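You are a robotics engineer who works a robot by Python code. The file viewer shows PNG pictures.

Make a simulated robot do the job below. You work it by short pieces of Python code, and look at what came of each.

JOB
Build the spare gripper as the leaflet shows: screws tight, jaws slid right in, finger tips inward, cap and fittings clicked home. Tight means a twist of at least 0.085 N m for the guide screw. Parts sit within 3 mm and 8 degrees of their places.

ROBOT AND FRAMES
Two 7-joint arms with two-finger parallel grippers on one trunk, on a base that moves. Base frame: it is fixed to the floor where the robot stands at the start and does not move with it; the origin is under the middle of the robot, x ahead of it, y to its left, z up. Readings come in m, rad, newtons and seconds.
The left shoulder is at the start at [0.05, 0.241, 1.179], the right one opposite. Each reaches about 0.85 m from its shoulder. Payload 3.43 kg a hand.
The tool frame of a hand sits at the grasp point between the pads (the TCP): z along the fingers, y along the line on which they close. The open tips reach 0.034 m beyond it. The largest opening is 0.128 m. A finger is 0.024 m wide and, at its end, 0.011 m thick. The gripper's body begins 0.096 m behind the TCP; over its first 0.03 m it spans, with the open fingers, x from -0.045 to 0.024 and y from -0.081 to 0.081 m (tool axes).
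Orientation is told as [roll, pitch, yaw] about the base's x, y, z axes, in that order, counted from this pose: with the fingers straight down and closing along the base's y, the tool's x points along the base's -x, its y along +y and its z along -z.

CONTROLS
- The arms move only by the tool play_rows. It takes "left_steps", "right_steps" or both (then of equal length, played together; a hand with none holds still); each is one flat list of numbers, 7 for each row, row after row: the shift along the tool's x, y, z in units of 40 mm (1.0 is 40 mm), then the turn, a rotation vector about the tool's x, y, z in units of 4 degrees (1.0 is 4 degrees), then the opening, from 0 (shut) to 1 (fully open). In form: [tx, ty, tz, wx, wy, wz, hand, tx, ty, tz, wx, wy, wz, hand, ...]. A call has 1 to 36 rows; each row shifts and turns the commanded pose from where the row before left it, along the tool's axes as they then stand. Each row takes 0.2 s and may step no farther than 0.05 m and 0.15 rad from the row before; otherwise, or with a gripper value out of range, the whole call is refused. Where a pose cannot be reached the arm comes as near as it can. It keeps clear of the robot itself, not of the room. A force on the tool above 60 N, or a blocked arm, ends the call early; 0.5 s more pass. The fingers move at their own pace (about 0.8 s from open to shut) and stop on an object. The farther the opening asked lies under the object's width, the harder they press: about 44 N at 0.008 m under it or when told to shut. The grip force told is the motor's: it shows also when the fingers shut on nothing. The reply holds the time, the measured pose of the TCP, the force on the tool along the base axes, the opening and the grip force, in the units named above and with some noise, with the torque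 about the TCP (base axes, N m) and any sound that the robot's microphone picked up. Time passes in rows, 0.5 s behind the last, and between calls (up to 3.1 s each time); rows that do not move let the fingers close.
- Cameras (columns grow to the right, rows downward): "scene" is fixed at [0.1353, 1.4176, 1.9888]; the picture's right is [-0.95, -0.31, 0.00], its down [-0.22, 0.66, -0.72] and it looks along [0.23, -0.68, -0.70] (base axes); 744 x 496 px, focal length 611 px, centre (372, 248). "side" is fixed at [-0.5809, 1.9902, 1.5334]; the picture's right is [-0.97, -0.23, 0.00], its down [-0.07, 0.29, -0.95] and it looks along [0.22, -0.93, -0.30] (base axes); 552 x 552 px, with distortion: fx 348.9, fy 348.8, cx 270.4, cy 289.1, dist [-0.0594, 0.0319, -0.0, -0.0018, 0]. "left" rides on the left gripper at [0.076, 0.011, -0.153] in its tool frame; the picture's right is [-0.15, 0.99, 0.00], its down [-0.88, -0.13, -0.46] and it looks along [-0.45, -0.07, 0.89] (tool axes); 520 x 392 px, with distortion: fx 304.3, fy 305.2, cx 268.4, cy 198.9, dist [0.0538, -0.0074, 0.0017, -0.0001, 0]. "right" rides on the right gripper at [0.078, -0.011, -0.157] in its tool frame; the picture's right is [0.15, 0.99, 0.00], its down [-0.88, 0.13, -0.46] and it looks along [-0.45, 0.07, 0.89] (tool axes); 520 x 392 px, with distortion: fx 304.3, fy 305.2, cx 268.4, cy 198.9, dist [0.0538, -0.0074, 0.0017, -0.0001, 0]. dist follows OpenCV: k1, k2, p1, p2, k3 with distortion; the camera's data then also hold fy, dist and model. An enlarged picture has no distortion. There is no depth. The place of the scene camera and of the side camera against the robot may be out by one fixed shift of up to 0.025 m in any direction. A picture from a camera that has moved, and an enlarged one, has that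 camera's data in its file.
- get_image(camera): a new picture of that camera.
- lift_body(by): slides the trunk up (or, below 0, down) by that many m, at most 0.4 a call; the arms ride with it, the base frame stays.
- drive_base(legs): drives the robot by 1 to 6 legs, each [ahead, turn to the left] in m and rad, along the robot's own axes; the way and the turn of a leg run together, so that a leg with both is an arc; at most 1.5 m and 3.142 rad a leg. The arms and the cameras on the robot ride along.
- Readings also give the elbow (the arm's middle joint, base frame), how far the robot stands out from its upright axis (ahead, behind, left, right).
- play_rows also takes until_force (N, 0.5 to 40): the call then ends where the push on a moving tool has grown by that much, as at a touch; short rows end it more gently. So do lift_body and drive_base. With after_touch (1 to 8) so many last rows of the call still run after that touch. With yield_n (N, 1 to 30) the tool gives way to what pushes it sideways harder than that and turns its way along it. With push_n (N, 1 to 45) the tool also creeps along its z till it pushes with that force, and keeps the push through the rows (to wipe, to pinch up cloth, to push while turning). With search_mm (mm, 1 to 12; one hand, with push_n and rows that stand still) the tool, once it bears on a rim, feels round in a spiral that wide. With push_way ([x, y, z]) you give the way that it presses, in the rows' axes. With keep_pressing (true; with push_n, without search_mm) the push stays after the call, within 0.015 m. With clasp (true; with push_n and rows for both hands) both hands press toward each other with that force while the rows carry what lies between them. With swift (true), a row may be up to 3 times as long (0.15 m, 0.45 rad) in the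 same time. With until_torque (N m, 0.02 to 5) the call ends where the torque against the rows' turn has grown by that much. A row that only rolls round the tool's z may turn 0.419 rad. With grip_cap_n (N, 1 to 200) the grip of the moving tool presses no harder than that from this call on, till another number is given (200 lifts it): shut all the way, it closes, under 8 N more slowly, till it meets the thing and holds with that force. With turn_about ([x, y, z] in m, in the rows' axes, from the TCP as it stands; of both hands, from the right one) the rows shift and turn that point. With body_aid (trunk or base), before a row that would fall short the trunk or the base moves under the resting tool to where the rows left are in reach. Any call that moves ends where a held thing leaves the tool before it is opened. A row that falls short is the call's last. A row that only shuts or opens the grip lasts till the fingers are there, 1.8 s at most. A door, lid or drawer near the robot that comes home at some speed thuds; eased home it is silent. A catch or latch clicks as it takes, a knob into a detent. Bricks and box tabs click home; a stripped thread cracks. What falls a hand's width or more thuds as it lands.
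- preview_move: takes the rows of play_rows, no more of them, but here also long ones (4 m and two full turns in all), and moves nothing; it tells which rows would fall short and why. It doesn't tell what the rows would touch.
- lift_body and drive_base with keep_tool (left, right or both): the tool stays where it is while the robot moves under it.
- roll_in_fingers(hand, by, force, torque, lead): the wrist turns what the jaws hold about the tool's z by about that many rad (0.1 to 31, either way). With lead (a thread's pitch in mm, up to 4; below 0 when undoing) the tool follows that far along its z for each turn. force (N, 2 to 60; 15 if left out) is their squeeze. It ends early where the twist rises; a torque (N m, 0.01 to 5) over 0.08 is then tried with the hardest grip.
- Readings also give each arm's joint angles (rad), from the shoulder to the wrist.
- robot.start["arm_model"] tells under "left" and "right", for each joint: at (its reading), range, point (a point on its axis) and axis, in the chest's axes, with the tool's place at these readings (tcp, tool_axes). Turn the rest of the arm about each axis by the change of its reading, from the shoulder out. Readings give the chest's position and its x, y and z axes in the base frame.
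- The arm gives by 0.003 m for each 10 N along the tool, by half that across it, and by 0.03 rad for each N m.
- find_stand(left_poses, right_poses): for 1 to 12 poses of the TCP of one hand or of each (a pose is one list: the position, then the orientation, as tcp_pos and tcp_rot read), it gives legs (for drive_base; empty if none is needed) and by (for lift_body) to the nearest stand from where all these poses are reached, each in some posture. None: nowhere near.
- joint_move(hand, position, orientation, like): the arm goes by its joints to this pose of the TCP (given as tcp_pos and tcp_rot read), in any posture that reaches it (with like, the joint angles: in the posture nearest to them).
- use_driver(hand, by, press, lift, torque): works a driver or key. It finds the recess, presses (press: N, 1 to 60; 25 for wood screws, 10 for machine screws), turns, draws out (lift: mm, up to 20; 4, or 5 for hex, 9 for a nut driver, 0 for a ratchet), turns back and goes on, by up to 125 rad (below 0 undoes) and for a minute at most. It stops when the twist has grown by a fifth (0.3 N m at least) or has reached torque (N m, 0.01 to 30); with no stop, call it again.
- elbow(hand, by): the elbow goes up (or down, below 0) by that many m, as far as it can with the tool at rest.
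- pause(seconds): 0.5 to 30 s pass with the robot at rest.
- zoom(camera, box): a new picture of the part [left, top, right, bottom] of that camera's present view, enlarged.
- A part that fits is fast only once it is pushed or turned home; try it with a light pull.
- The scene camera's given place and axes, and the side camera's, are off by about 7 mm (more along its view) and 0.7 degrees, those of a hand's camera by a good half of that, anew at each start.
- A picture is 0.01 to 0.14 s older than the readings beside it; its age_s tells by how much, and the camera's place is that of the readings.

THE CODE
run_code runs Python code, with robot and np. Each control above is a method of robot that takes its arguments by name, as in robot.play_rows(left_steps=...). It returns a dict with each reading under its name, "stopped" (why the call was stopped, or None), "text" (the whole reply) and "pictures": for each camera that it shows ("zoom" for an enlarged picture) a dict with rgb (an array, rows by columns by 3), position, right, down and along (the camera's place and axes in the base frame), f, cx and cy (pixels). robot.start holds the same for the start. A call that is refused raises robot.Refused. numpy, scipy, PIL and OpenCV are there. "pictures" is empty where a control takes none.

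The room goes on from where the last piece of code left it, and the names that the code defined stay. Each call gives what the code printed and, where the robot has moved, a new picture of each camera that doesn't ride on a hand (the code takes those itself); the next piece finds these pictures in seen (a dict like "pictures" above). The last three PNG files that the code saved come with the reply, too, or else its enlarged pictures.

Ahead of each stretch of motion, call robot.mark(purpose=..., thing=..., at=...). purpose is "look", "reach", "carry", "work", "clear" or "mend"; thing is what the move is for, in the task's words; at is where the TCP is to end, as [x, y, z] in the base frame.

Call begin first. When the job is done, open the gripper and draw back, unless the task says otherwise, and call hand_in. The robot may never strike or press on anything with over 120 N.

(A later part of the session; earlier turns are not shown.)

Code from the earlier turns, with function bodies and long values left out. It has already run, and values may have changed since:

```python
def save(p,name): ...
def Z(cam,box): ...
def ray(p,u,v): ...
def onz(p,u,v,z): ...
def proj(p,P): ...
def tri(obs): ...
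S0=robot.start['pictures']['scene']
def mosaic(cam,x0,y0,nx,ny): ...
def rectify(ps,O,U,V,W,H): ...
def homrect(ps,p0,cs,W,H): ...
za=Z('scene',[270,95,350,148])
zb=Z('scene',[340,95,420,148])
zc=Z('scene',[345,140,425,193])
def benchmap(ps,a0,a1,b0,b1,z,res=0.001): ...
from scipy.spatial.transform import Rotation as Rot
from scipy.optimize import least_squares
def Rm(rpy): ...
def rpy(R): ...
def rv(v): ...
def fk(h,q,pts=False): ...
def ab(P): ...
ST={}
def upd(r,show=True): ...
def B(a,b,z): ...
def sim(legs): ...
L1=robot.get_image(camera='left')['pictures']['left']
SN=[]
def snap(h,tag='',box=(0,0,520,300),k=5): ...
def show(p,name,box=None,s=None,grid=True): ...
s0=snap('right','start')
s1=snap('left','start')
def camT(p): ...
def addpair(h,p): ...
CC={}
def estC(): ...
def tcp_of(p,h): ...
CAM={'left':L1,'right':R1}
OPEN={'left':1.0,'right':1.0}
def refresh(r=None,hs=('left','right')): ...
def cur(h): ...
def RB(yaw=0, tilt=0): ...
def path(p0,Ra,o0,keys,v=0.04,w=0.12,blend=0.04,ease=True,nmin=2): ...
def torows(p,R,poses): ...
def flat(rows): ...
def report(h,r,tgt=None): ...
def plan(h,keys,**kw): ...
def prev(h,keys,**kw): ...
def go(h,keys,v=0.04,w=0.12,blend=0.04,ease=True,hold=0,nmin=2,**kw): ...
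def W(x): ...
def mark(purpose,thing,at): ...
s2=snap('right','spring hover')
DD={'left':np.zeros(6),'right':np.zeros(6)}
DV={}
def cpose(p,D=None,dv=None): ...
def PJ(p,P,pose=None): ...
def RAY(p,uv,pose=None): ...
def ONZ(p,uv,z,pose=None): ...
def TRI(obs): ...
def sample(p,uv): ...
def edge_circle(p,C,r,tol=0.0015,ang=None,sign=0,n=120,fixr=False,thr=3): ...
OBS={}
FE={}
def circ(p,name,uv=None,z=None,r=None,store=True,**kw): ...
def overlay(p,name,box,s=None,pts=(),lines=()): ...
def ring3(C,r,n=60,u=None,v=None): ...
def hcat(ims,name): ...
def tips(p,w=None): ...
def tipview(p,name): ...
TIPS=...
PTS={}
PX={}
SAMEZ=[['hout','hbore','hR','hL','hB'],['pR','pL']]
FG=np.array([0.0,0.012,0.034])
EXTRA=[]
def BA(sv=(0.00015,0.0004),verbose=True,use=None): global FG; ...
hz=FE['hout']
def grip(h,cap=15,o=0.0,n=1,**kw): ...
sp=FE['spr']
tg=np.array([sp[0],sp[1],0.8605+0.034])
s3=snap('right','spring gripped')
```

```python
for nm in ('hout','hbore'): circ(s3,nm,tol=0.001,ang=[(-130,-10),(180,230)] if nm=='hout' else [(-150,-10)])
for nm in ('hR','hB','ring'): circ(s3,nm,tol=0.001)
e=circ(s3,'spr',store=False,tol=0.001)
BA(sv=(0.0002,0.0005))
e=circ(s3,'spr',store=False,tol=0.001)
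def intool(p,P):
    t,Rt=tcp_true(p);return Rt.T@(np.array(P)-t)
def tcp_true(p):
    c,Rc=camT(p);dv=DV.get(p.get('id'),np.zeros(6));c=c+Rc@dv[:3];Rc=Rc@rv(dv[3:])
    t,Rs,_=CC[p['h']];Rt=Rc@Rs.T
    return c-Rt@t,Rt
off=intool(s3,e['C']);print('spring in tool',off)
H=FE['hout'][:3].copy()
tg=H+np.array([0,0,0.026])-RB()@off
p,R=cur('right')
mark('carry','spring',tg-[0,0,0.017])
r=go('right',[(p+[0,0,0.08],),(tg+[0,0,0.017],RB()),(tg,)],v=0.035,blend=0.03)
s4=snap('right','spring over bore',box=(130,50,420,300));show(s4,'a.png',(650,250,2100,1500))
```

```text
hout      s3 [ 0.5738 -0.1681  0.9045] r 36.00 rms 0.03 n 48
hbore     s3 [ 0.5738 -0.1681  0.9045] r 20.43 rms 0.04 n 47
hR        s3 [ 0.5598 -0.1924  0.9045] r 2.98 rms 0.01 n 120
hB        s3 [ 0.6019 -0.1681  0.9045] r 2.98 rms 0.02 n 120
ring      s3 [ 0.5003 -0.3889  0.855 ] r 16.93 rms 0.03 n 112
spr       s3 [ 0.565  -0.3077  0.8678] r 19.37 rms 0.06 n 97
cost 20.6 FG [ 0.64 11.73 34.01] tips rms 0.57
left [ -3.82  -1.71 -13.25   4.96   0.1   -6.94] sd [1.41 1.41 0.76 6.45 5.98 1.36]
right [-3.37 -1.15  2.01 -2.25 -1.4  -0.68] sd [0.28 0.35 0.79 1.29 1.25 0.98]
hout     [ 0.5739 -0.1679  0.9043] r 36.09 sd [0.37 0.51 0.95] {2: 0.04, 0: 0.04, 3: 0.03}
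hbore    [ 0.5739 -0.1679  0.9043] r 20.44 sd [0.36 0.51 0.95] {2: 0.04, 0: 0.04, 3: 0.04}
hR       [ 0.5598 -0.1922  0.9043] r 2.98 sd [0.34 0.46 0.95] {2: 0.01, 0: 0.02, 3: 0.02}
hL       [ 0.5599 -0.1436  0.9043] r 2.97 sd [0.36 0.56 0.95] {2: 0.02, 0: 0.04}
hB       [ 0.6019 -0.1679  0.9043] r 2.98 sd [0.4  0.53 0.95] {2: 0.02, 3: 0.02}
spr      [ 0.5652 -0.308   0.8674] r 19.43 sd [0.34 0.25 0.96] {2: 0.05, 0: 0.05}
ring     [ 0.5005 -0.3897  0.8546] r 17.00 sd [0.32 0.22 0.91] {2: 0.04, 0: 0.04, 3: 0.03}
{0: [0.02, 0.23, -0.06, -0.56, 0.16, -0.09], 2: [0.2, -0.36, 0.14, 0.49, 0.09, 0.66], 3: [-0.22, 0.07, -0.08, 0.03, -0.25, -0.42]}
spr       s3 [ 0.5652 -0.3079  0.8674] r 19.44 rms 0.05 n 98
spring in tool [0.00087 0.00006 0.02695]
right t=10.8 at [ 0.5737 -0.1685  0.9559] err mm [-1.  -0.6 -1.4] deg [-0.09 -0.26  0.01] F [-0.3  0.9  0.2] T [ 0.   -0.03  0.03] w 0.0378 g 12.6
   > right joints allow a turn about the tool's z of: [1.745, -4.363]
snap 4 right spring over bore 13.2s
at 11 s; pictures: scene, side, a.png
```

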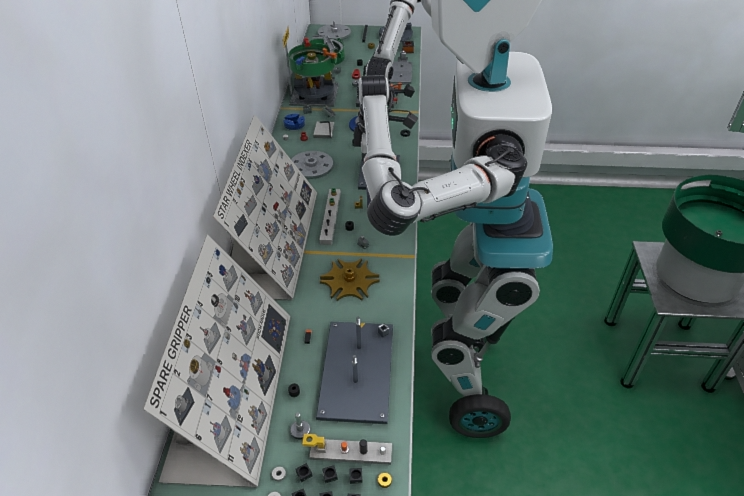

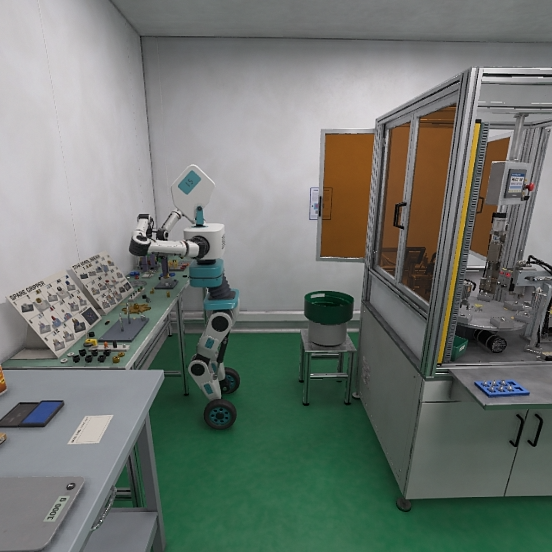

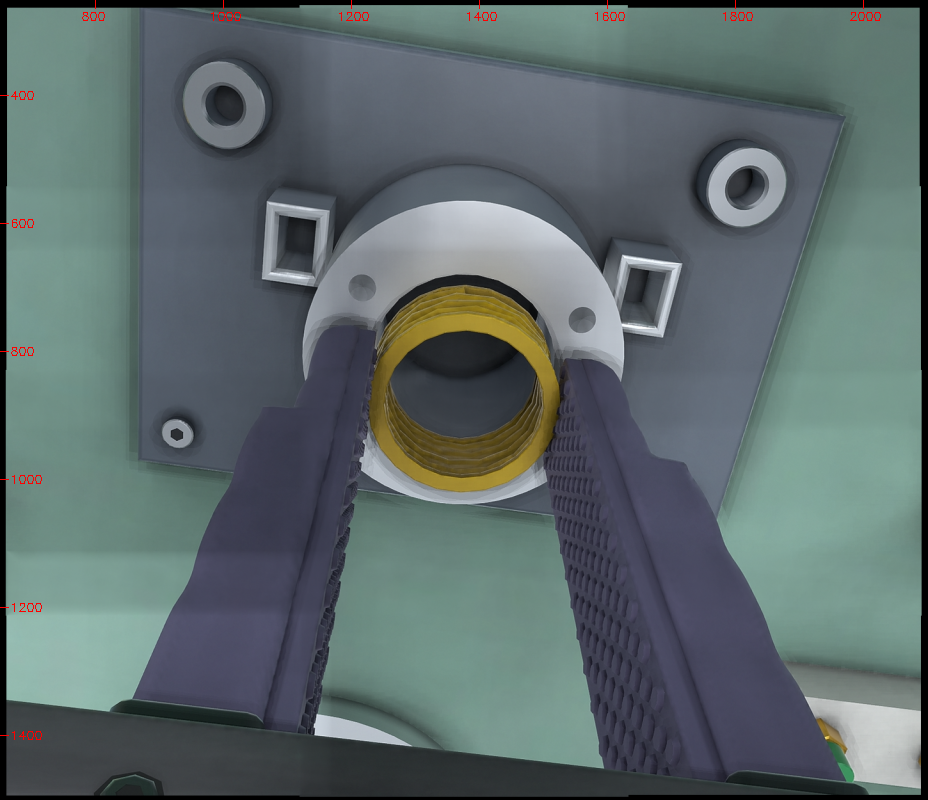

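```python
circ(s4,'hout',tol=0.001,ang=[(95,265),(-25,25)]);circ(s4,'hR',tol=0.001);circ(s4,'hL',tol=0.001)
k=1450/928
def px(x,y): return np.array([650+x*k,250+y*k])
# inner chamfer edges of the ports, for later
circ(s4,'pRi',px(225,104),0.871,0.005,tol=0.0008);circ(s4,'pLi',px(745,186),0.871,0.005,tol=0.0008)
circ(s4,'pRo',px(224,104),0.871,0.0094,tol=0.0008);circ(s4,'pLo',px(747,186),0.871,0.0094,tol=0.0008)
for p in (s2,s3): circ(p,'pRi',tol=0.0008);circ(p,'pRo',tol=0.0008)
circ(s0,'pLo',tol=0.0008)
SAMEZ[1]=['pRi','pLi','pRo','pLo']
BA(sv=(0.0003,0.0006))
t,Rt=tcp_true(s4);C=t+Rt@off
e=edge_circle(s4,C,0.01943,tol=0.001);print(ab(C),ab(e['C']),e['r'],e['rms'])
print('offset to bore',ab(e['C']-FE['hout'][:3]))
overlay(s4,'a.png',(850,300,1950,1100),lines=[ring3(e['C'],e['r']),ring3(e['C']-[0,0,0.02],e['r'])]);
```

```text
hout      s4 [ 0.573  -0.1684  0.9043] r 36.10 rms 0.03 n 74
hR        s4 [ 0.5589 -0.1927  0.9043] r 2.99 rms 0.01 n 120
hL        s4 [ 0.559  -0.1441  0.9043] r 2.99 rms 0.01 n 120
pRi       s4 [ 0.5306 -0.2301  0.871 ] r 4.69 rms 0.07 n 78
pLi       s4 [ 0.5311 -0.1056  0.871 ] r 5.22 rms 0.01 n 117
pRo       s4 [ 0.5309 -0.2304  0.871 ] r 9.52 rms 0.03 n 104
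pLo       s4 [ 0.5311 -0.1055  0.871 ] r 9.18 rms 0.02 n 120
pRi       s2 [ 0.5316 -0.23    0.871 ] r 4.64 rms 0.07 n 82
pRo       s2 [ 0.5319 -0.2298  0.871 ] r 9.39 rms 0.05 n 90
pRi       s3 [ 0.5317 -0.2299  0.871 ] r 4.57 rms 0.07 n 86
pRo       s3 [ 0.5319 -0.2296  0.871 ] r 9.45 rms 0.05 n 94
pLo       s0 [ 0.5321 -0.105   0.871 ] r 9.52 rms 0.05 n 91
cost 75.7 FG [ 0.64 11.73 34.02] tips rms 0.58
left [ -3.82  -1.69 -13.18   5.15   0.02  -6.98] sd [1.41 1.42 0.77 6.48 5.98 1.37]
right [-3.31 -0.9   2.1  -1.54 -1.46 -1.51] sd [0.25 0.37 0.79 1.37 1.15 0.92]
hout     [ 0.5736 -0.1682  0.9044] r 36.04 sd [0.36 0.35 0.9 ] {2: 0.05, 0: 0.03, 3: 0.04, 4: 0.05}
hbore    [ 0.5736 -0.1682  0.9044] r 20.41 sd [0.36 0.35 0.9 ] {2: 0.04, 0: 0.04, 3: 0.04}
hR       [ 0.5595 -0.1924  0.9044] r 2.98 sd [0.35 0.32 0.9 ] {2: 0.02, 0: 0.03, 3: 0.02, 4: 0.03}
hL       [ 0.5596 -0.1439  0.9044] r 2.97 sd [0.36 0.38 0.9 ] {2: 0.02, 0: 0.05, 4: 0.03}
hB       [ 0.6016 -0.1681  0.9044] r 2.97 sd [0.39 0.37 0.9 ] {2: 0.02, 3: 0.02}
spr      [ 0.5649 -0.3081  0.8678] r 19.40 sd [0.38 0.27 1.02] {2: 0.05, 0: 0.05}
ring     [ 0.5003 -0.3897  0.8552] r 16.97 sd [0.36 0.25 0.99] {2: 0.03, 0: 0.04, 3: 0.03}
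pRi      [ 0.5313 -0.2301  0.8712] r 4.62 sd [0.34 0.28 0.94] {4: 0.19, 2: 0.12, 3: 0.12}
pLi      [ 0.5317 -0.1055  0.8712] r 5.22 sd [0.38 0.47 0.94] {4: 0.01}
pRo      [ 0.5316 -0.23    0.8712] r 9.44 sd [0.34 0.28 0.94] {4: 0.15, 2: 0.08, 3: 0.11}
pLo      [ 0.5317 -0.1054  0.8712] r 9.34 sd [0.37 0.47 0.94] {4: 0.18, 0: 0.18}
{0: [0.14, 0.27, 0.04, -0.34, -0.04, -0.08], 2: [0.19, -0.52, 0.01, 0.82, -0.22, 0.83], 3: [-0.48, -0.19, -0.36, 0.17, 0.02, -0.32], 4: [0.06, 0.4, 0.28, -0.56, 0.28, -0.53]}
[ 0.5735 -0.1683  0.9289] [ 0.5736 -0.1684  0.9289] 0.019505702125243555 0.05687907750920522
offset to bore [ 0.     -0.0002  0.0245]
at 11 s; pictures: a.png
```

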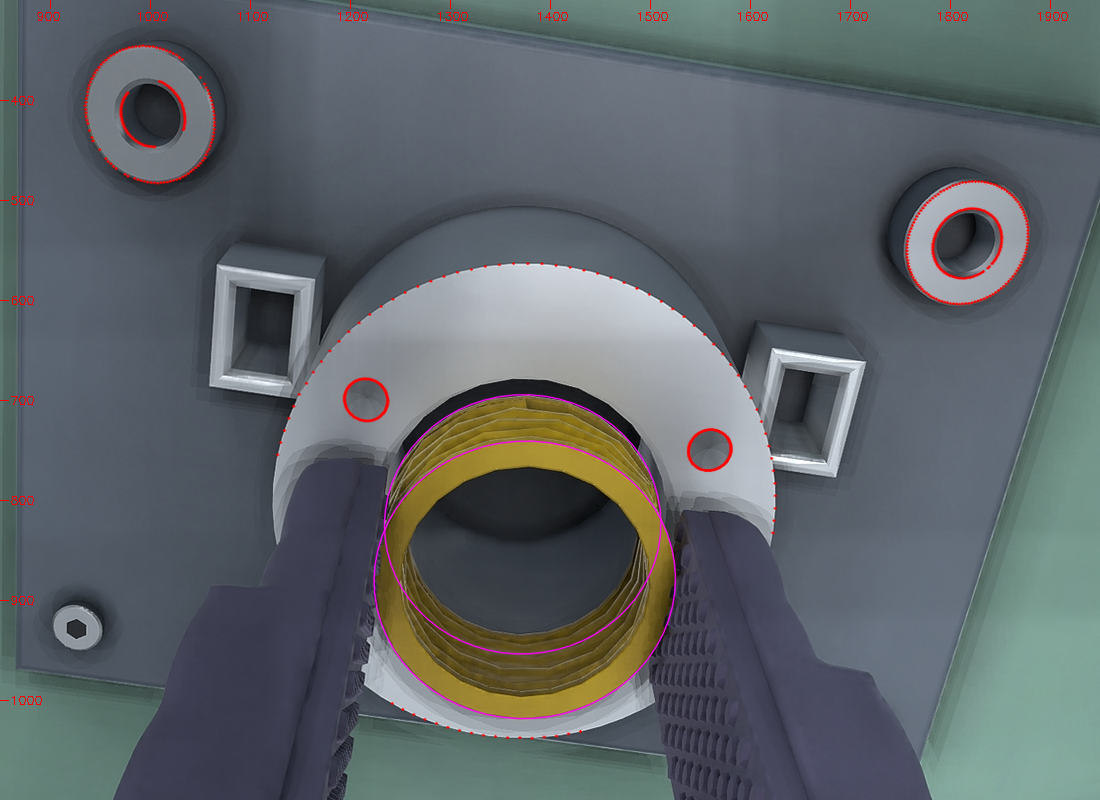

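```python
PORT={n:FE.pop(n) for n in ('pRi','pLi','pRo','pLo')}
for kk in list(OBS):
    if kk[0] in PORT: OBS.pop(kk)
def rel(h,d,o=None,R=None,**kw):
    p,Rc=cur(h);return go(h,[(p+np.array(d),Rc if R is None else R,o)],**kw)
p,R=cur('right')
mark('carry','spring',p-[0,0,0.016])
r=rel('right',B(0,0.0002,-0.016),v=0.006,until_force=5)
```

```text
right t=12.1 at [ 0.5734 -0.1683  0.9413] err mm [-0.3  0.1  1.5] deg [-0.01 -0.03 -0.03] F [-0.7  0.2 -0.9] T [ 0.01 -0.01  0.03] w 0.0378 g 12.7
   > right joints allow a turn about the tool's z of: [1.745, -4.363]
at 12 s; pictures: scene, side
```

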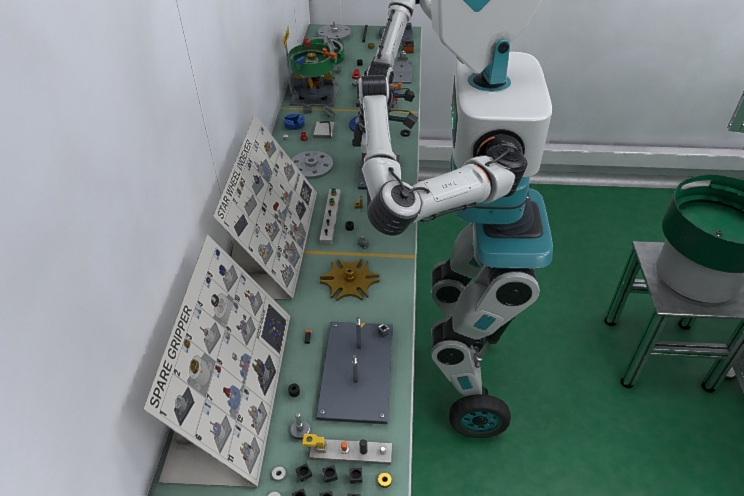

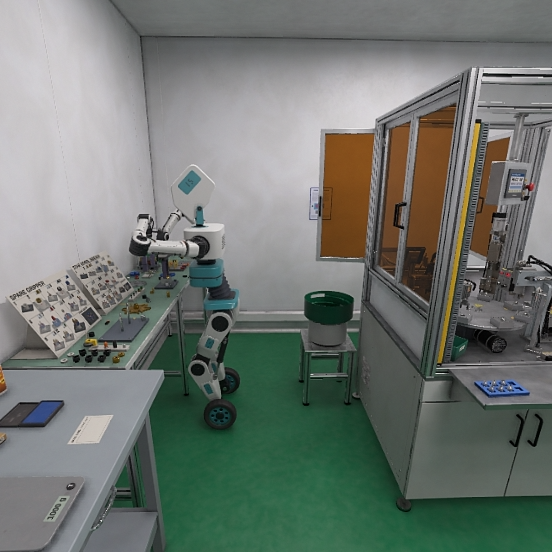

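```python
p,R=cur('right')
mark('clear','spring',p+[0,0,0.03])
r=grip('right',15,o=W(0.05))
s5=snap('right','spring released',box=(200,100,350,240));show(s5,'a.png',(1000,500,1750,1200))
```

```text
right t=12.6 at [ 0.5733 -0.1682  0.9413] F [ 0.9  0.3 -0.2] T [ 0.01 -0.02 -0.03] w 0.0505 g 0.0
   > right joints allow a turn about the tool's z of: [1.745, -4.363]
snap 5 right spring released 5.3s
at 13 s; pictures: scene, side, a.png
```

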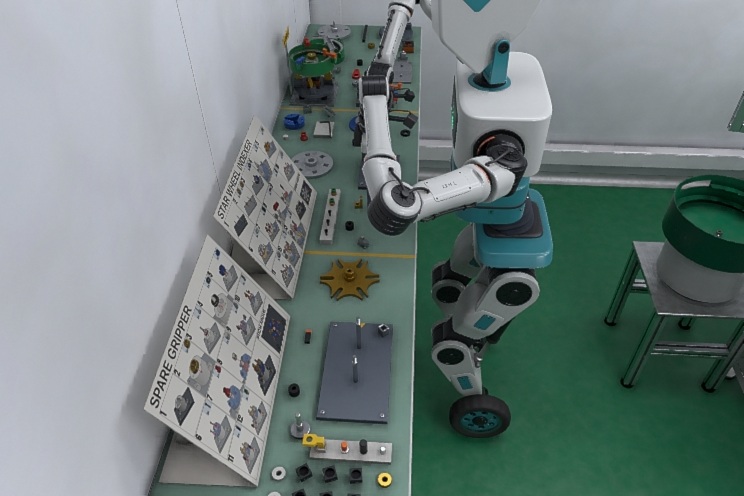

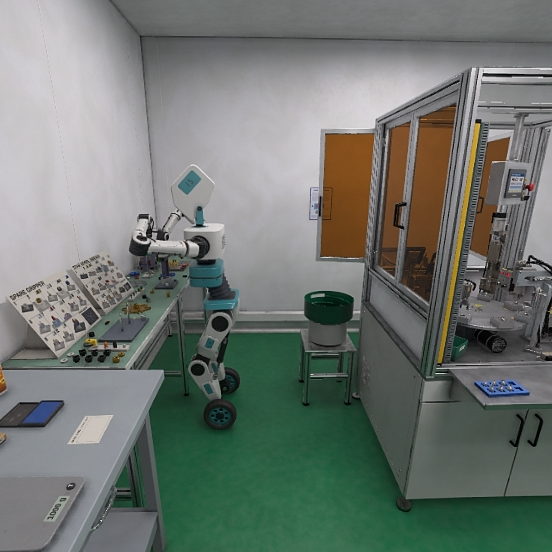

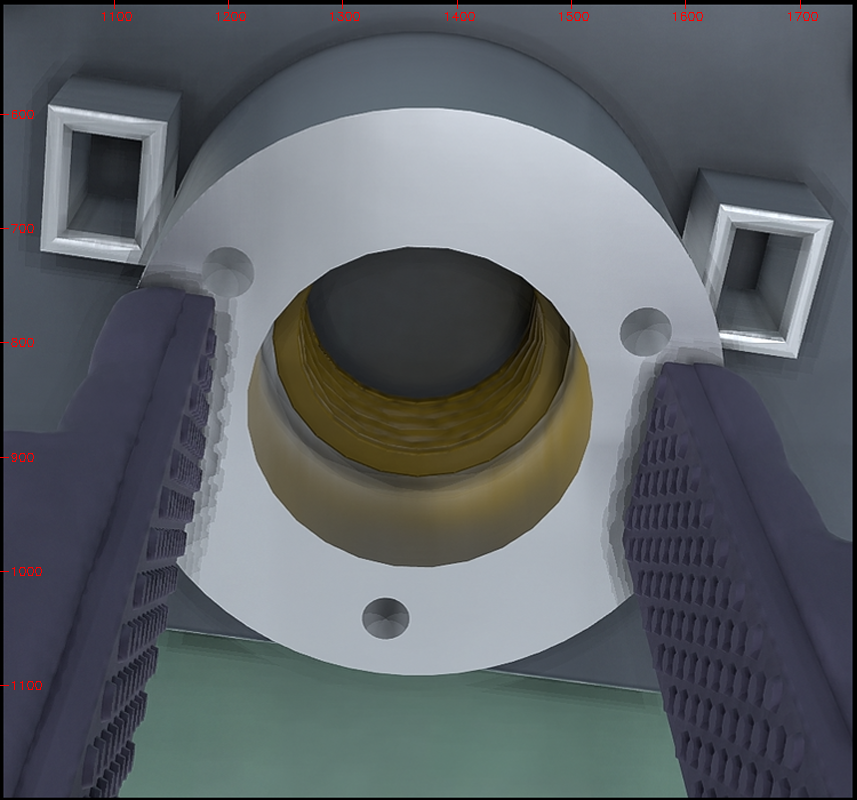

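```python
for nm in ('hout','hbore'): circ(s5,nm,tol=0.001,ang=[(110,250),(-50,50)] if nm=='hout' else None)
for nm in ('hR','hB','hL'): circ(s5,nm,tol=0.001)
BA(sv=(0.0003,0.0006),verbose=False)
# scene camera registration
cor=[(zc,234,168,FE['hB'][:3]),(zc,368,129,FE['hR'][:3]),(zc,359,216,FE['hL'][:3]),(zc,457,147,PORT['pRo'][:3]),(zc,440,371,PORT['pLo'][:3]),(zb,608,346,FE['ring'][:3]),(zb,417,438,FE['spr'][:3])]
def spose(D,p):
    c,Rc=camT(p);return c+D[:3],Rc@rv(D[3:])
s=least_squares(lambda D:np.r_[np.concatenate([(PJ(p,P,spose(D,p))-(u,v))/3 for p,u,v,P in cor]),D[:3]/0.015,D[3:]/0.012],np.zeros(6));DS=s.x;print(DS,np.round(s.fun,1))
def SZ(p,u,v,z): return ab(ONZ(p,(u,v),z,spose(DS,p)))
zp=Z('scene',[270,400,330,440]);save(zp,'a.png')
print('guide',SZ(za,231,238,0.87),'cap',SZ(za,146,383,0.86),'cone',SZ(za,313,354,0.875),'jawA',SZ(za,350,160,0.85),'wall',SZ(za,60,230,0.848),'sensor',SZ(S0,308,337,0.855),'piston',SZ(S0,299.5,430,0.858),'leaflet foot',SZ(S0,270,425,0.85))
rg=FE['ring'];tg=np.array([rg[0],rg[1],0.8502+0.034]);p,R=cur('right')
mark('reach','black ring',tg)
r=go('right',[(p+[0,0,0.035],None,W(0.05)),(tg+[0,0,0.075],RB()),(tg+[0,0,0.012],)],blend=0.04,hold=1)
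s6=snap('right','over ring',box=(200,100,350,240));show(s6,'b.png',(1000,500,1750,1200))
```

```text
hout      s5 [ 0.5735 -0.1691  0.9044] r 36.07 rms 0.02 n 76
hbore     s5 [ 0.5735 -0.1691  0.9044] r 20.44 rms 0.04 n 119
hR        s5 [ 0.5595 -0.1935  0.9044] r 2.99 rms 0.03 n 98
hB        s5 [ 0.6015 -0.1691  0.9044] r 2.99 rms 0.01 n 120
hL        s5 [ 0.5595 -0.1448  0.9044] r 2.99 rms 0.02 n 116
cost 24.1 FG [ 0.65 11.72 34.02] tips rms 0.58
left [ -3.86  -1.7  -13.12   5.23  -0.04  -6.98] sd [1.41 1.42 0.77 6.5  5.98 1.37]
right [-3.12 -0.75  2.25 -1.71 -1.44 -1.19] sd [0.24 0.35 0.79 1.25 1.07 0.89]
[-0.00336  0.0046   0.00421  0.00003 -0.00762  0.00627] [ 0.4 -0.7  0.1 -0.8  0.3 -0.5 -0.2  0.2 -0.2  1.4  0.  -0.2 -0.4  0.6 -0.2  0.3  0.3  0.  -0.6  0.5]
guide [ 0.875  -0.4163  0.87  ] cap [ 0.8936 -0.3367  0.86  ] cone [ 0.8324 -0.3356  0.875 ] jawA [ 0.8457 -0.5035  0.85  ] wall [ 0.9471 -0.4528  0.848 ] sensor [0.7018 0.478  0.855 ] piston [0.6844 0.7175 0.858 ] leaflet foot [0.7487 0.7057 0.85  ]
right t=15.0 at [ 0.5017 -0.3868  0.8965] err mm [1.2 2.7 0.3] deg [-0.17  0.01  0.11] F [ 0.   0.  -0.8] T [ 0.01  0.01 -0.01] w 0.0505 g 0.0
   > right joints allow a turn about the tool's z of: [2.443, -3.491]
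snap 6 right over ring 5.1s
at 15 s; pictures: scene, side, a.png, b.png
```

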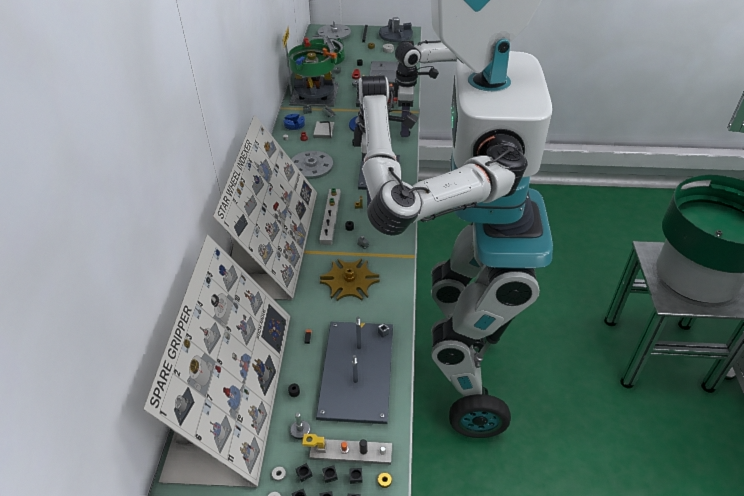

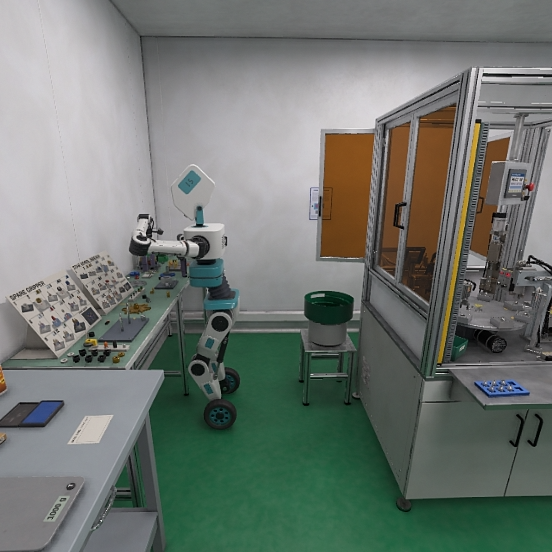

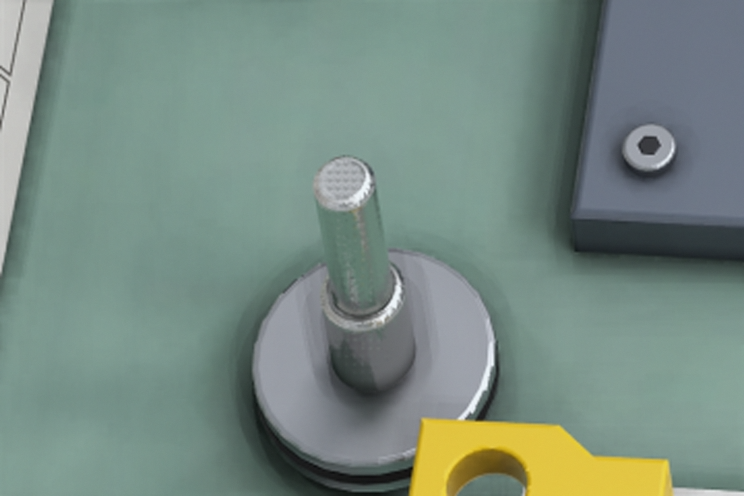

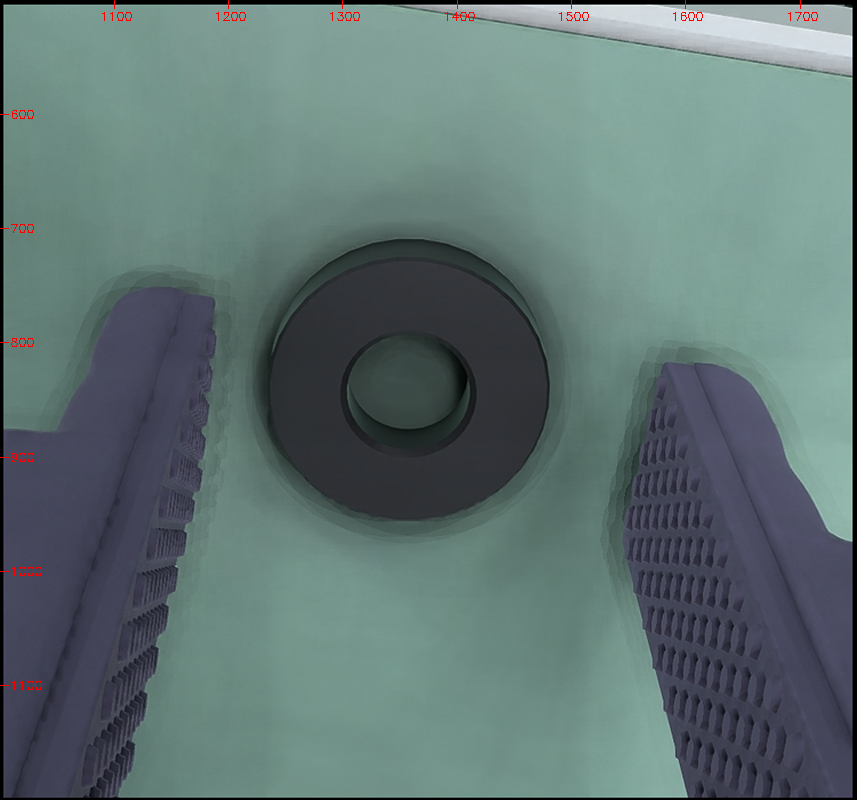

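```python
print(ST['right_joint angles'],ab(ST['right_elbow']),ab(ST['right_tcp_pos']),ST['chest position'])
e=circ(s6,'ring',tol=0.0008,ang=[(-100,100)])
BA(sv=(0.0003,0.0006),verbose=False)
rg=FE['ring'];print(ab(rg[:3]),rg[3],intool(s6,rg[:3]))
for z in (0.846,0.848,0.85):
    e=edge_circle(s6,[rg[0],rg[1],z],rg[3],tol=0.0012,ang=[(130,230)],fixr=True,sign=1);print(z,ab(e['C']),e['rms'],e['n'])
e=edge_circle(s6,rg[:3],0.0082,tol=0.0006);print('hole',ab(e['C']),e['r'])
```

```text
[-0.606, 1.208, 0.581, 2.344, 1.318, -1.74, 0.548] [ 0.2369 -0.5248  1.0856] [ 0.5012 -0.3868  0.8967] [0.2203, 0.0667, 1.1786]
ring      s6 [ 0.5015 -0.3889  0.8549] r 16.87 rms 0.04 n 51
cost 29.2 FG [ 0.65 11.72 34.02] tips rms 0.6
left [ -3.88  -1.69 -13.1    5.27  -0.06  -6.98] sd [1.41 1.42 0.77 6.51 5.98 1.37]
right [-3.14 -0.86  2.19 -1.96 -1.2  -1.22] sd [0.24 0.35 0.79 1.25 1.07 0.86]
[ 0.5005 -0.3893  0.8553] 0.016946734478461612 [ 0.00066 -0.00198  0.04113]
0.846 [ 0.5011 -0.3893  0.846 ] 0.039530673171371634 34
0.848 [ 0.5005 -0.3894  0.848 ] 0.02450188193188439 34
0.85 [ 0.5    -0.3895  0.85  ] 0.023133340852390136 34
hole [ 0.5007 -0.3894  0.8553] 0.008214497390259971
at 15 s; pictures: none, as the robot has not moved
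```

```python
ZB=0.848
def goto_rel(h,p,target,R=None,o=None,**kw):
    # move so that the TCP (as registered in picture p) comes to target
    t,Rt=tcp_true(p);c,Rc=cur(h)
    Rn=Rc if R is None else R@Rt.T@Rc
    return go(h,[(c+np.array(target)-t,Rn,o)],**kw)
tg=np.array([rg[0],rg[1],0.8498+0.034])
mark('reach','black ring',tg)
r=goto_rel('right',s6,tg,v=0.01,until_force=5)
r=grip('right',15)
# left hand to the piston: preview
PP0=B(0.6844,0.7175,0.915)
Rl=RB(45,15)
print(ab(Rl[:,2]),ab(Rl[:,0]))
p,R=cur('left')
tg=PP0-Rl[:,2]*0.09
prev('left',[(tg,Rl,W(0.035)),(PP0-Rl[:,2]*0.02,)])
print(ST['left_joint angles'])
```

```text
right t=16.1 at [ 0.4999 -0.3903  0.8842] err mm [-1.2 -1.4  0.4] deg [ 0.09 -0.1  -0.05] F [0.1 0.3 0.1] T [0.06 0.02 0.05] w 0.0505 g 0.1
   > right joints allow a turn about the tool's z of: [2.443, -3.491]
right t=18.3 at [ 0.4999 -0.3903  0.8843] F [-0.4  0.3  0.6] T [-0.01 -0.01 -0.01] w 0.0334 g 11.7
   > right joints allow a turn about the tool's z of: [2.443, -3.491]
[ 0.183   0.183  -0.9659] [-0.683  -0.683  -0.2588]
19 rows: every row is in reach
[1.777, 0.778, -1.274, 2.138, -1.197, 1.852, -1.703]
at 18 s; pictures: scene, side
```

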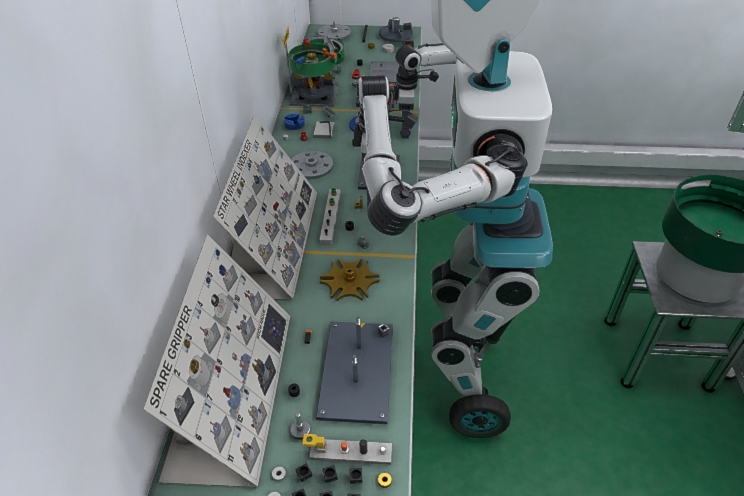

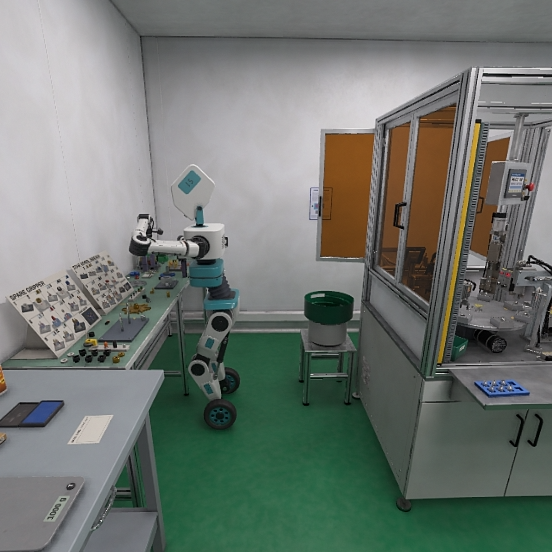

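```python
for z in (0.91,0.92,0.93): print(SZ(zp,345,183,z))
print(SZ(zp,374,357,0.858))
CMD={h:cur(h) for h in CAM}
def sync(h,tgt,r,kw):
    m=cur(h)
    if r['stopped'] or any(k in kw for k in ('push_n','yield_n','search_mm')) or np.linalg.norm(m[0]-tgt[0])>0.005: CMD[h]=m
    else:
        dr=Rot.from_matrix(tgt[1].T@m[1]).as_rotvec()
        d=np.clip(m[0]-tgt[0],-0.0008,0.0008)
        CMD[h]=(tgt[0]+0.25*d,tgt[1]@rv(0.25*dr))
def plan(h,keys,**kw):
    p,R=CMD[h];ps=path(p,R,OPEN[h],keys,**kw);rows=torows(p,R,ps)
    return rows,ps
def go(h,keys,v=0.04,w=0.12,blend=0.04,ease=True,hold=0,nmin=2,**kw):
    rows,ps=plan(h,keys,v=v,w=w,blend=blend,ease=ease,nmin=nmin)
    rows+=[[0]*6+[rows[-1][6]]]*hold
    assert len(rows)<=36,len(rows)
    r=upd(robot.play_rows(**{h+'_steps':flat(rows)},**kw));OPEN[h]=rows[-1][6]
    refresh(r);report(h,r,ps[-1]);sync(h,ps[-1],r,kw);return r
def rel(h,d,o=None,R=None,**kw):
    p,Rc=CMD[h];return go(h,[(p+np.array(d),Rc if R is None else R,o)],**kw)
def goto_rel(h,p,target,R=None,o=None,**kw):
    t,Rt=tcp_true(p);c,Rc=CMD[h]
    Rn=Rc if R is None else R@Rt.T@Rc
    return go(h,[(c+np.array(target)-t,Rn,o)],**kw)
PP0=B(0.6844,0.7175,0.915)
tg=PP0-Rl[:,2]*0.085
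mark('reach','piston',PP0-Rl[:,2]*0.02)
p,R=CMD['left']
r=go('left',[(B(0.635,0.60,1.06),RB(36,12),W(0.04)),(tg,Rl,W(0.04))],blend=0.08,hold=1)
s7=snap('left','over piston');show(s7,'a.png')
```

```text
[0.6836 0.7134 0.91  ]
[0.6817 0.7192 0.92  ]
[0.6798 0.725  0.93  ]
[0.6835 0.7147 0.858 ]
left t=22.6 at [0.6684 0.7012 0.9967] err mm [-0.5 -0.7 -0.4] deg [ 0.14  0.11 -0.08] F [0.7 0.  0. ] T [-0.01  0.   -0.02] w 0.0400 g 0.0
   > left joints allow a turn about the tool's z of: [0.349, -5.585]
snap 7 left over piston 21.3s
at 23 s; pictures: scene, side, a.png
```

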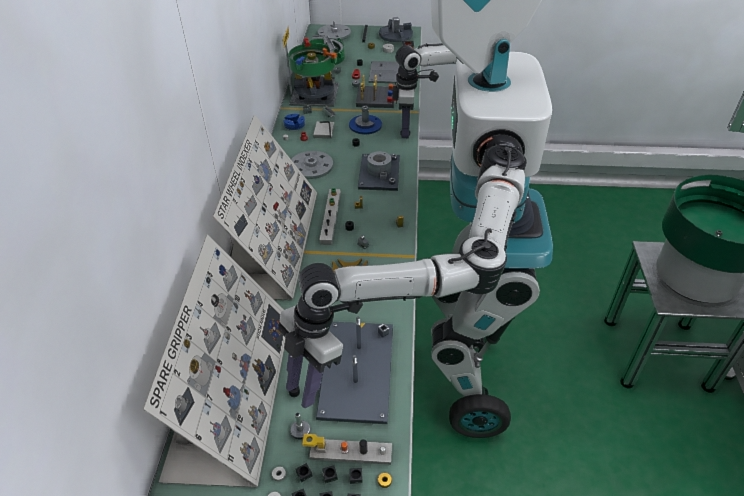

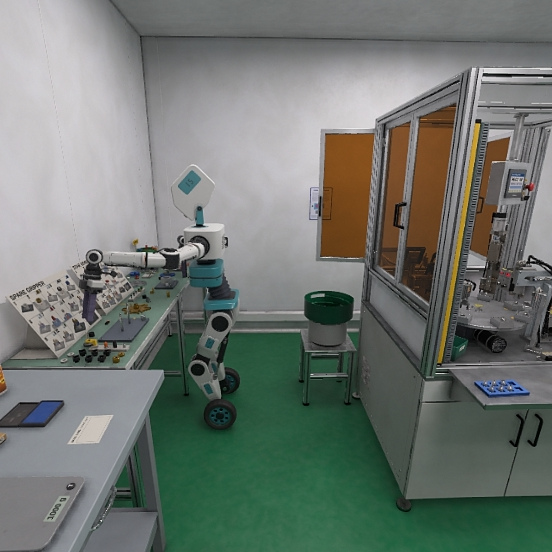

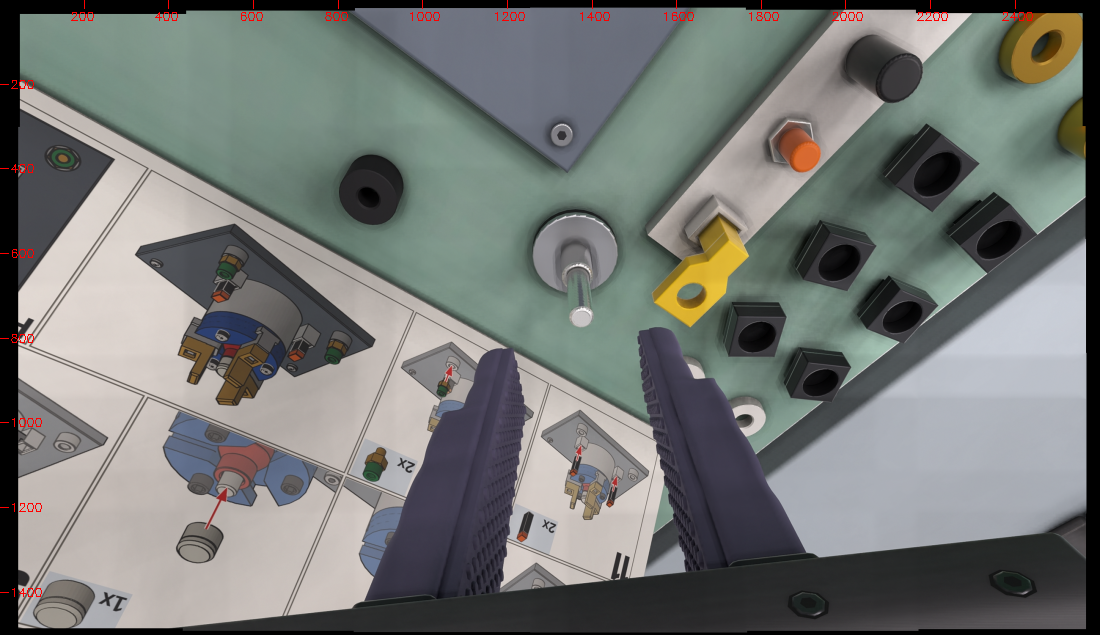

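```python
ims=[overlay(s1,None,(0,480,560,1050),1.4,lines=[ring3(FE[n][:3],FE[n][3]) for n in ('hout','hbore','hL','hB')]+[ring3(PORT['pLo'][:3],0.0095)])]
hcat(ims,'a.png')
tipview(s7,'b.png')
show(s7,'c.png',(1220,470,1520,800));
```

```text
[[1216.6, 820.9], [1245.9, 975.1]]
[[1504.6, 782.1], [1520.2, 940.1]]
at 23 s; pictures: a.png, b.png, c.png
```

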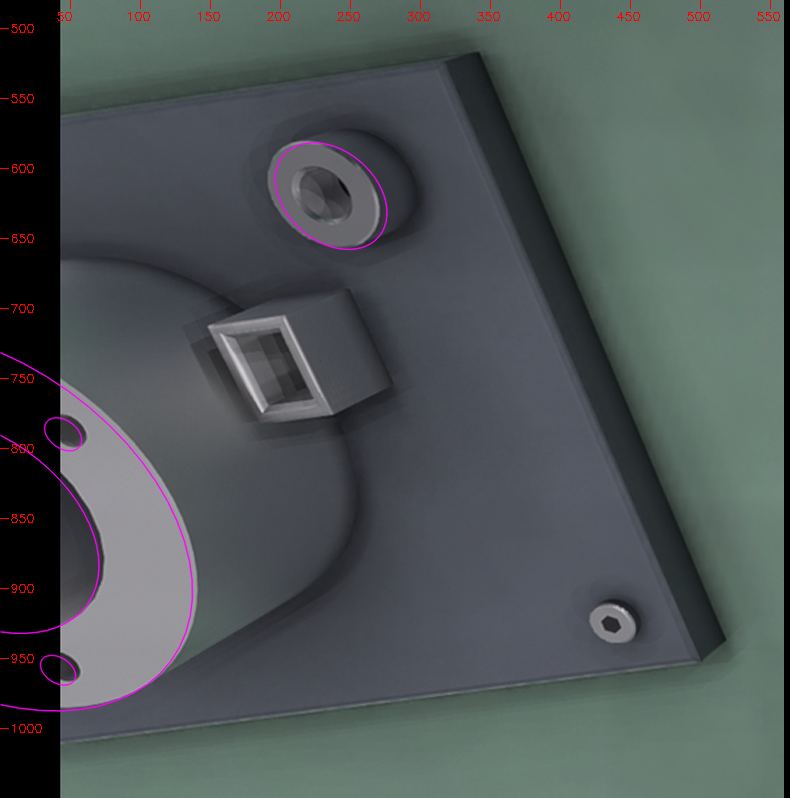

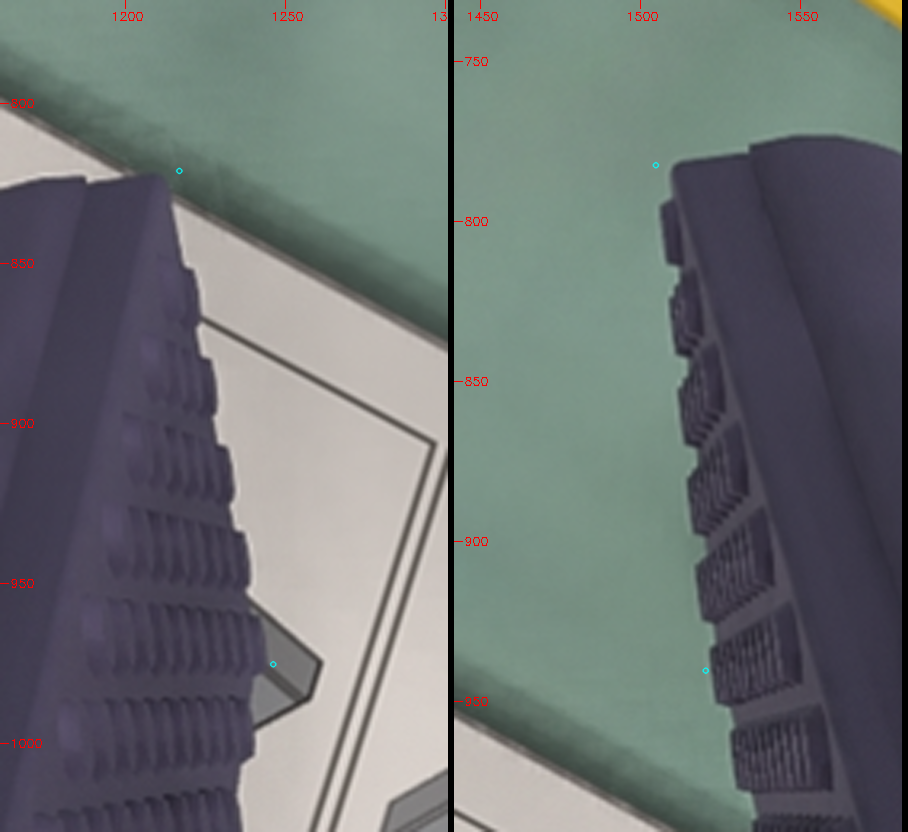

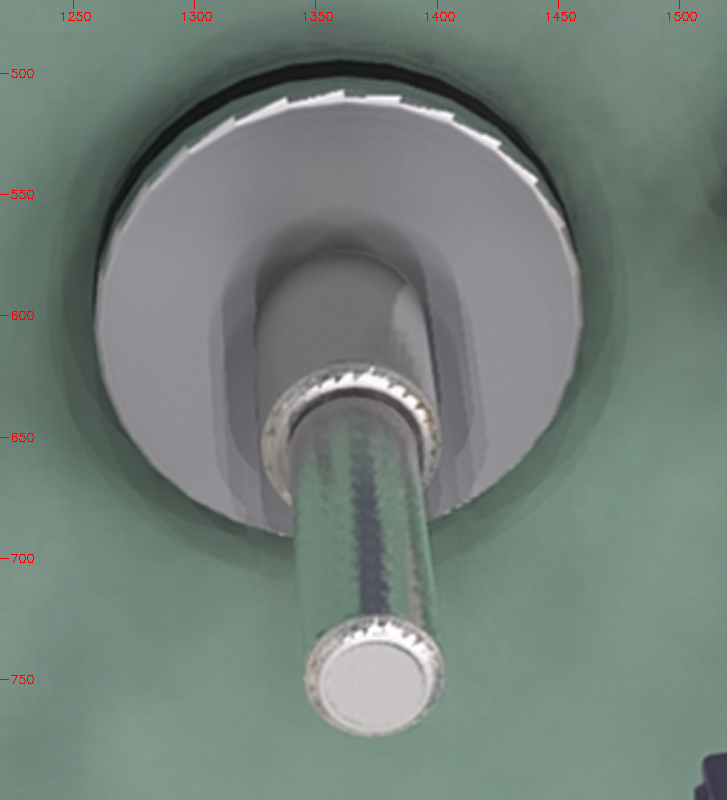

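```python
TIPS+=[(7,-1,1,1212.5,821.5),(7,1,1,1509.5,782)]
e=circ(s1,'hout',tol=0.002,ang=[(0,150)]);e=circ(s1,'hbore',tol=0.002,ang=[(40,140)])
for kk in (('hout',1),('hbore',1)): OBS[kk]=OBS[kk][OBS[kk][:,0]>50]
PTS['boltL']=[(1,436.5,925.5),(2,2329.3,1133),(0,2290.5,1096)]
BA(sv=(0.0003,0.0006))
for z in (0.856,0.858,0.86):
    C=ONZ(s7,(1359,600),z);e=edge_circle(s7,C,0.02,tol=0.0015);print(z,ab(e['C']),e['r'],e['rms'],e['n'])
for z in (0.91,0.914,0.918):
    C=ONZ(s7,(1374.5,752),z);e=edge_circle(s7,C,0.0038,tol=0.0006);print(z,ab(e['C']),e['r'],e['rms'],e['n'])
for z in (0.878,0.882,0.886):
    print(z,ab(ONZ(s7,(1364.5,653),z)),np.linalg.norm(ONZ(s7,(1328,655),z)-ONZ(s7,(1401,651),z)))
print(np.linalg.norm(ONZ(s7,(1346,751),0.914)-ONZ(s7,(1403,747),0.914)))
```

```text
hout      s1 [ 0.5729 -0.1672  0.9053] r 35.89 rms 0.03 n 44
hbore     s1 [ 0.573  -0.1671  0.9053] r 20.22 rms 0.04 n 24
cost 32.1 FG [ 0.63 11.73 34.02] tips rms 0.62
left [ -3.58  -1.76 -13.08   4.25  -1.32  -7.53] sd [0.41 0.61 0.65 2.57 1.74 0.99]
right [-3.48 -0.98  2.36 -1.92 -1.23 -0.73] sd [0.23 0.34 0.63 1.24 1.06 0.86]
hout     [ 0.5735 -0.1686  0.9048] r 35.96 sd [0.27 0.26 0.72] {2: 0.04, 0: 0.04, 3: 0.03, 4: 0.04, 5: 0.02, 1: 0.03}
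hbore    [ 0.5735 -0.1686  0.9048] r 20.37 sd [0.27 0.27 0.72] {2: 0.04, 0: 0.04, 3: 0.04, 5: 0.04, 1: 0.04}
hR       [ 0.5595 -0.1928  0.9048] r 2.97 sd [0.26 0.24 0.72] {2: 0.01, 0: 0.02, 3: 0.02, 4: 0.03, 5: 0.02}
hL       [ 0.5596 -0.1443  0.9048] r 2.97 sd [0.27 0.29 0.72] {2: 0.02, 0: 0.04, 4: 0.02, 5: 0.02}
hB       [ 0.6015 -0.1686  0.9048] r 2.97 sd [0.29 0.28 0.72] {2: 0.03, 3: 0.02, 5: 0.02}
spr      [ 0.5651 -0.3081  0.8678] r 19.38 sd [0.31 0.24 0.89] {2: 0.05, 0: 0.05}
ring     [ 0.5005 -0.3896  0.855 ] r 16.95 sd [0.29 0.2  0.86] {2: 0.03, 0: 0.04, 3: 0.03, 6: 0.08}
boltL    [ 0.6216 -0.0955  0.864 ] {1: 0.01, 2: 0.03, 0: 0.05}
{0: [0.14, 0.21, 0.23, -0.34, 0.15, -0.29], 1: [-0.08, 0.08, -0.01, -0.09, -0.1, -0.1], 2: [0.15, -0.59, 0.08, 0.43, 0.07, 0.57], 3: [-0.27, -0.03, -0.39, 0.08, -0.11, -0.52], 4: [-0.16, 0.47, 0.19, -0.31, -0.12, -0.15], 5: [0.57, 0.24, 0.06, -0.16, 0.33, 0.03], 6: [-0.22, -0.56, -0.19, 0.4, -0.16, -0.01]}
0.856 [0.6831 0.7181 0.856 ] 0.01998447071057523 0.08557633346525277 88
0.858 [0.6824 0.7174 0.858 ] 0.019838601488914427 0.08596253371083239 89
0.86 [0.6816 0.7167 0.86  ] 0.01969634533752174 0.08228693090644126 87
0.91 [0.6833 0.7184 0.91  ] 0.0039106272263808506 0.05113973140735542 88
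0.914 [0.6814 0.7166 0.914 ] 0.0038426833375159292 0.05319786237867463 90
0.918 [0.6795 0.7149 0.918 ] 0.003776537305474477 0.054057919144875434 90
0.878 [0.6821 0.7173 0.878 ] 0.013779210371761195
0.882 [0.6804 0.7158 0.882 ] 0.013564411124641879
0.886 [0.6788 0.7143 0.886 ] 0.01334961187752263
0.009713478976583112
at 23 s; pictures: none, as the robot has not moved
```

```python
PIS=B(0.6825,0.7175,0)
tg=PIS+[0,0,0.901]-Rl[:,2]*0.023
mark('reach','piston',tg)
r=goto_rel('left',s7,tg,R=Rl,o=W(0.03),v=0.03,hold=1)
r=grip('left',25)
s8=snap('left','piston gripped',box=(200,90,350,240));show(s8,'a.png',(1000,450,1750,1200))
```

```text
left t=24.2 at [0.6767 0.7131 0.9229] err mm [-2.  -0.7 -0.6] deg [-0.19 -0.21 -0.14] F [-0.  -0.2 -1.2] T [ 0.02 -0.    0.01] w 0.0296 g 0.0
   > left joints allow a turn about the tool's z of: [0.175, -5.585]
left t=25.6 at [0.6751 0.714  0.9233] F [ 0.9  0.7 -0.6] T [-0.02  0.01  0.02] w 0.0092 g 26.3
   > left joints allow a turn about the tool's z of: [0.175, -5.585]
snap 8 left piston gripped 6.8s
at 26 s; pictures: scene, side, a.png
```

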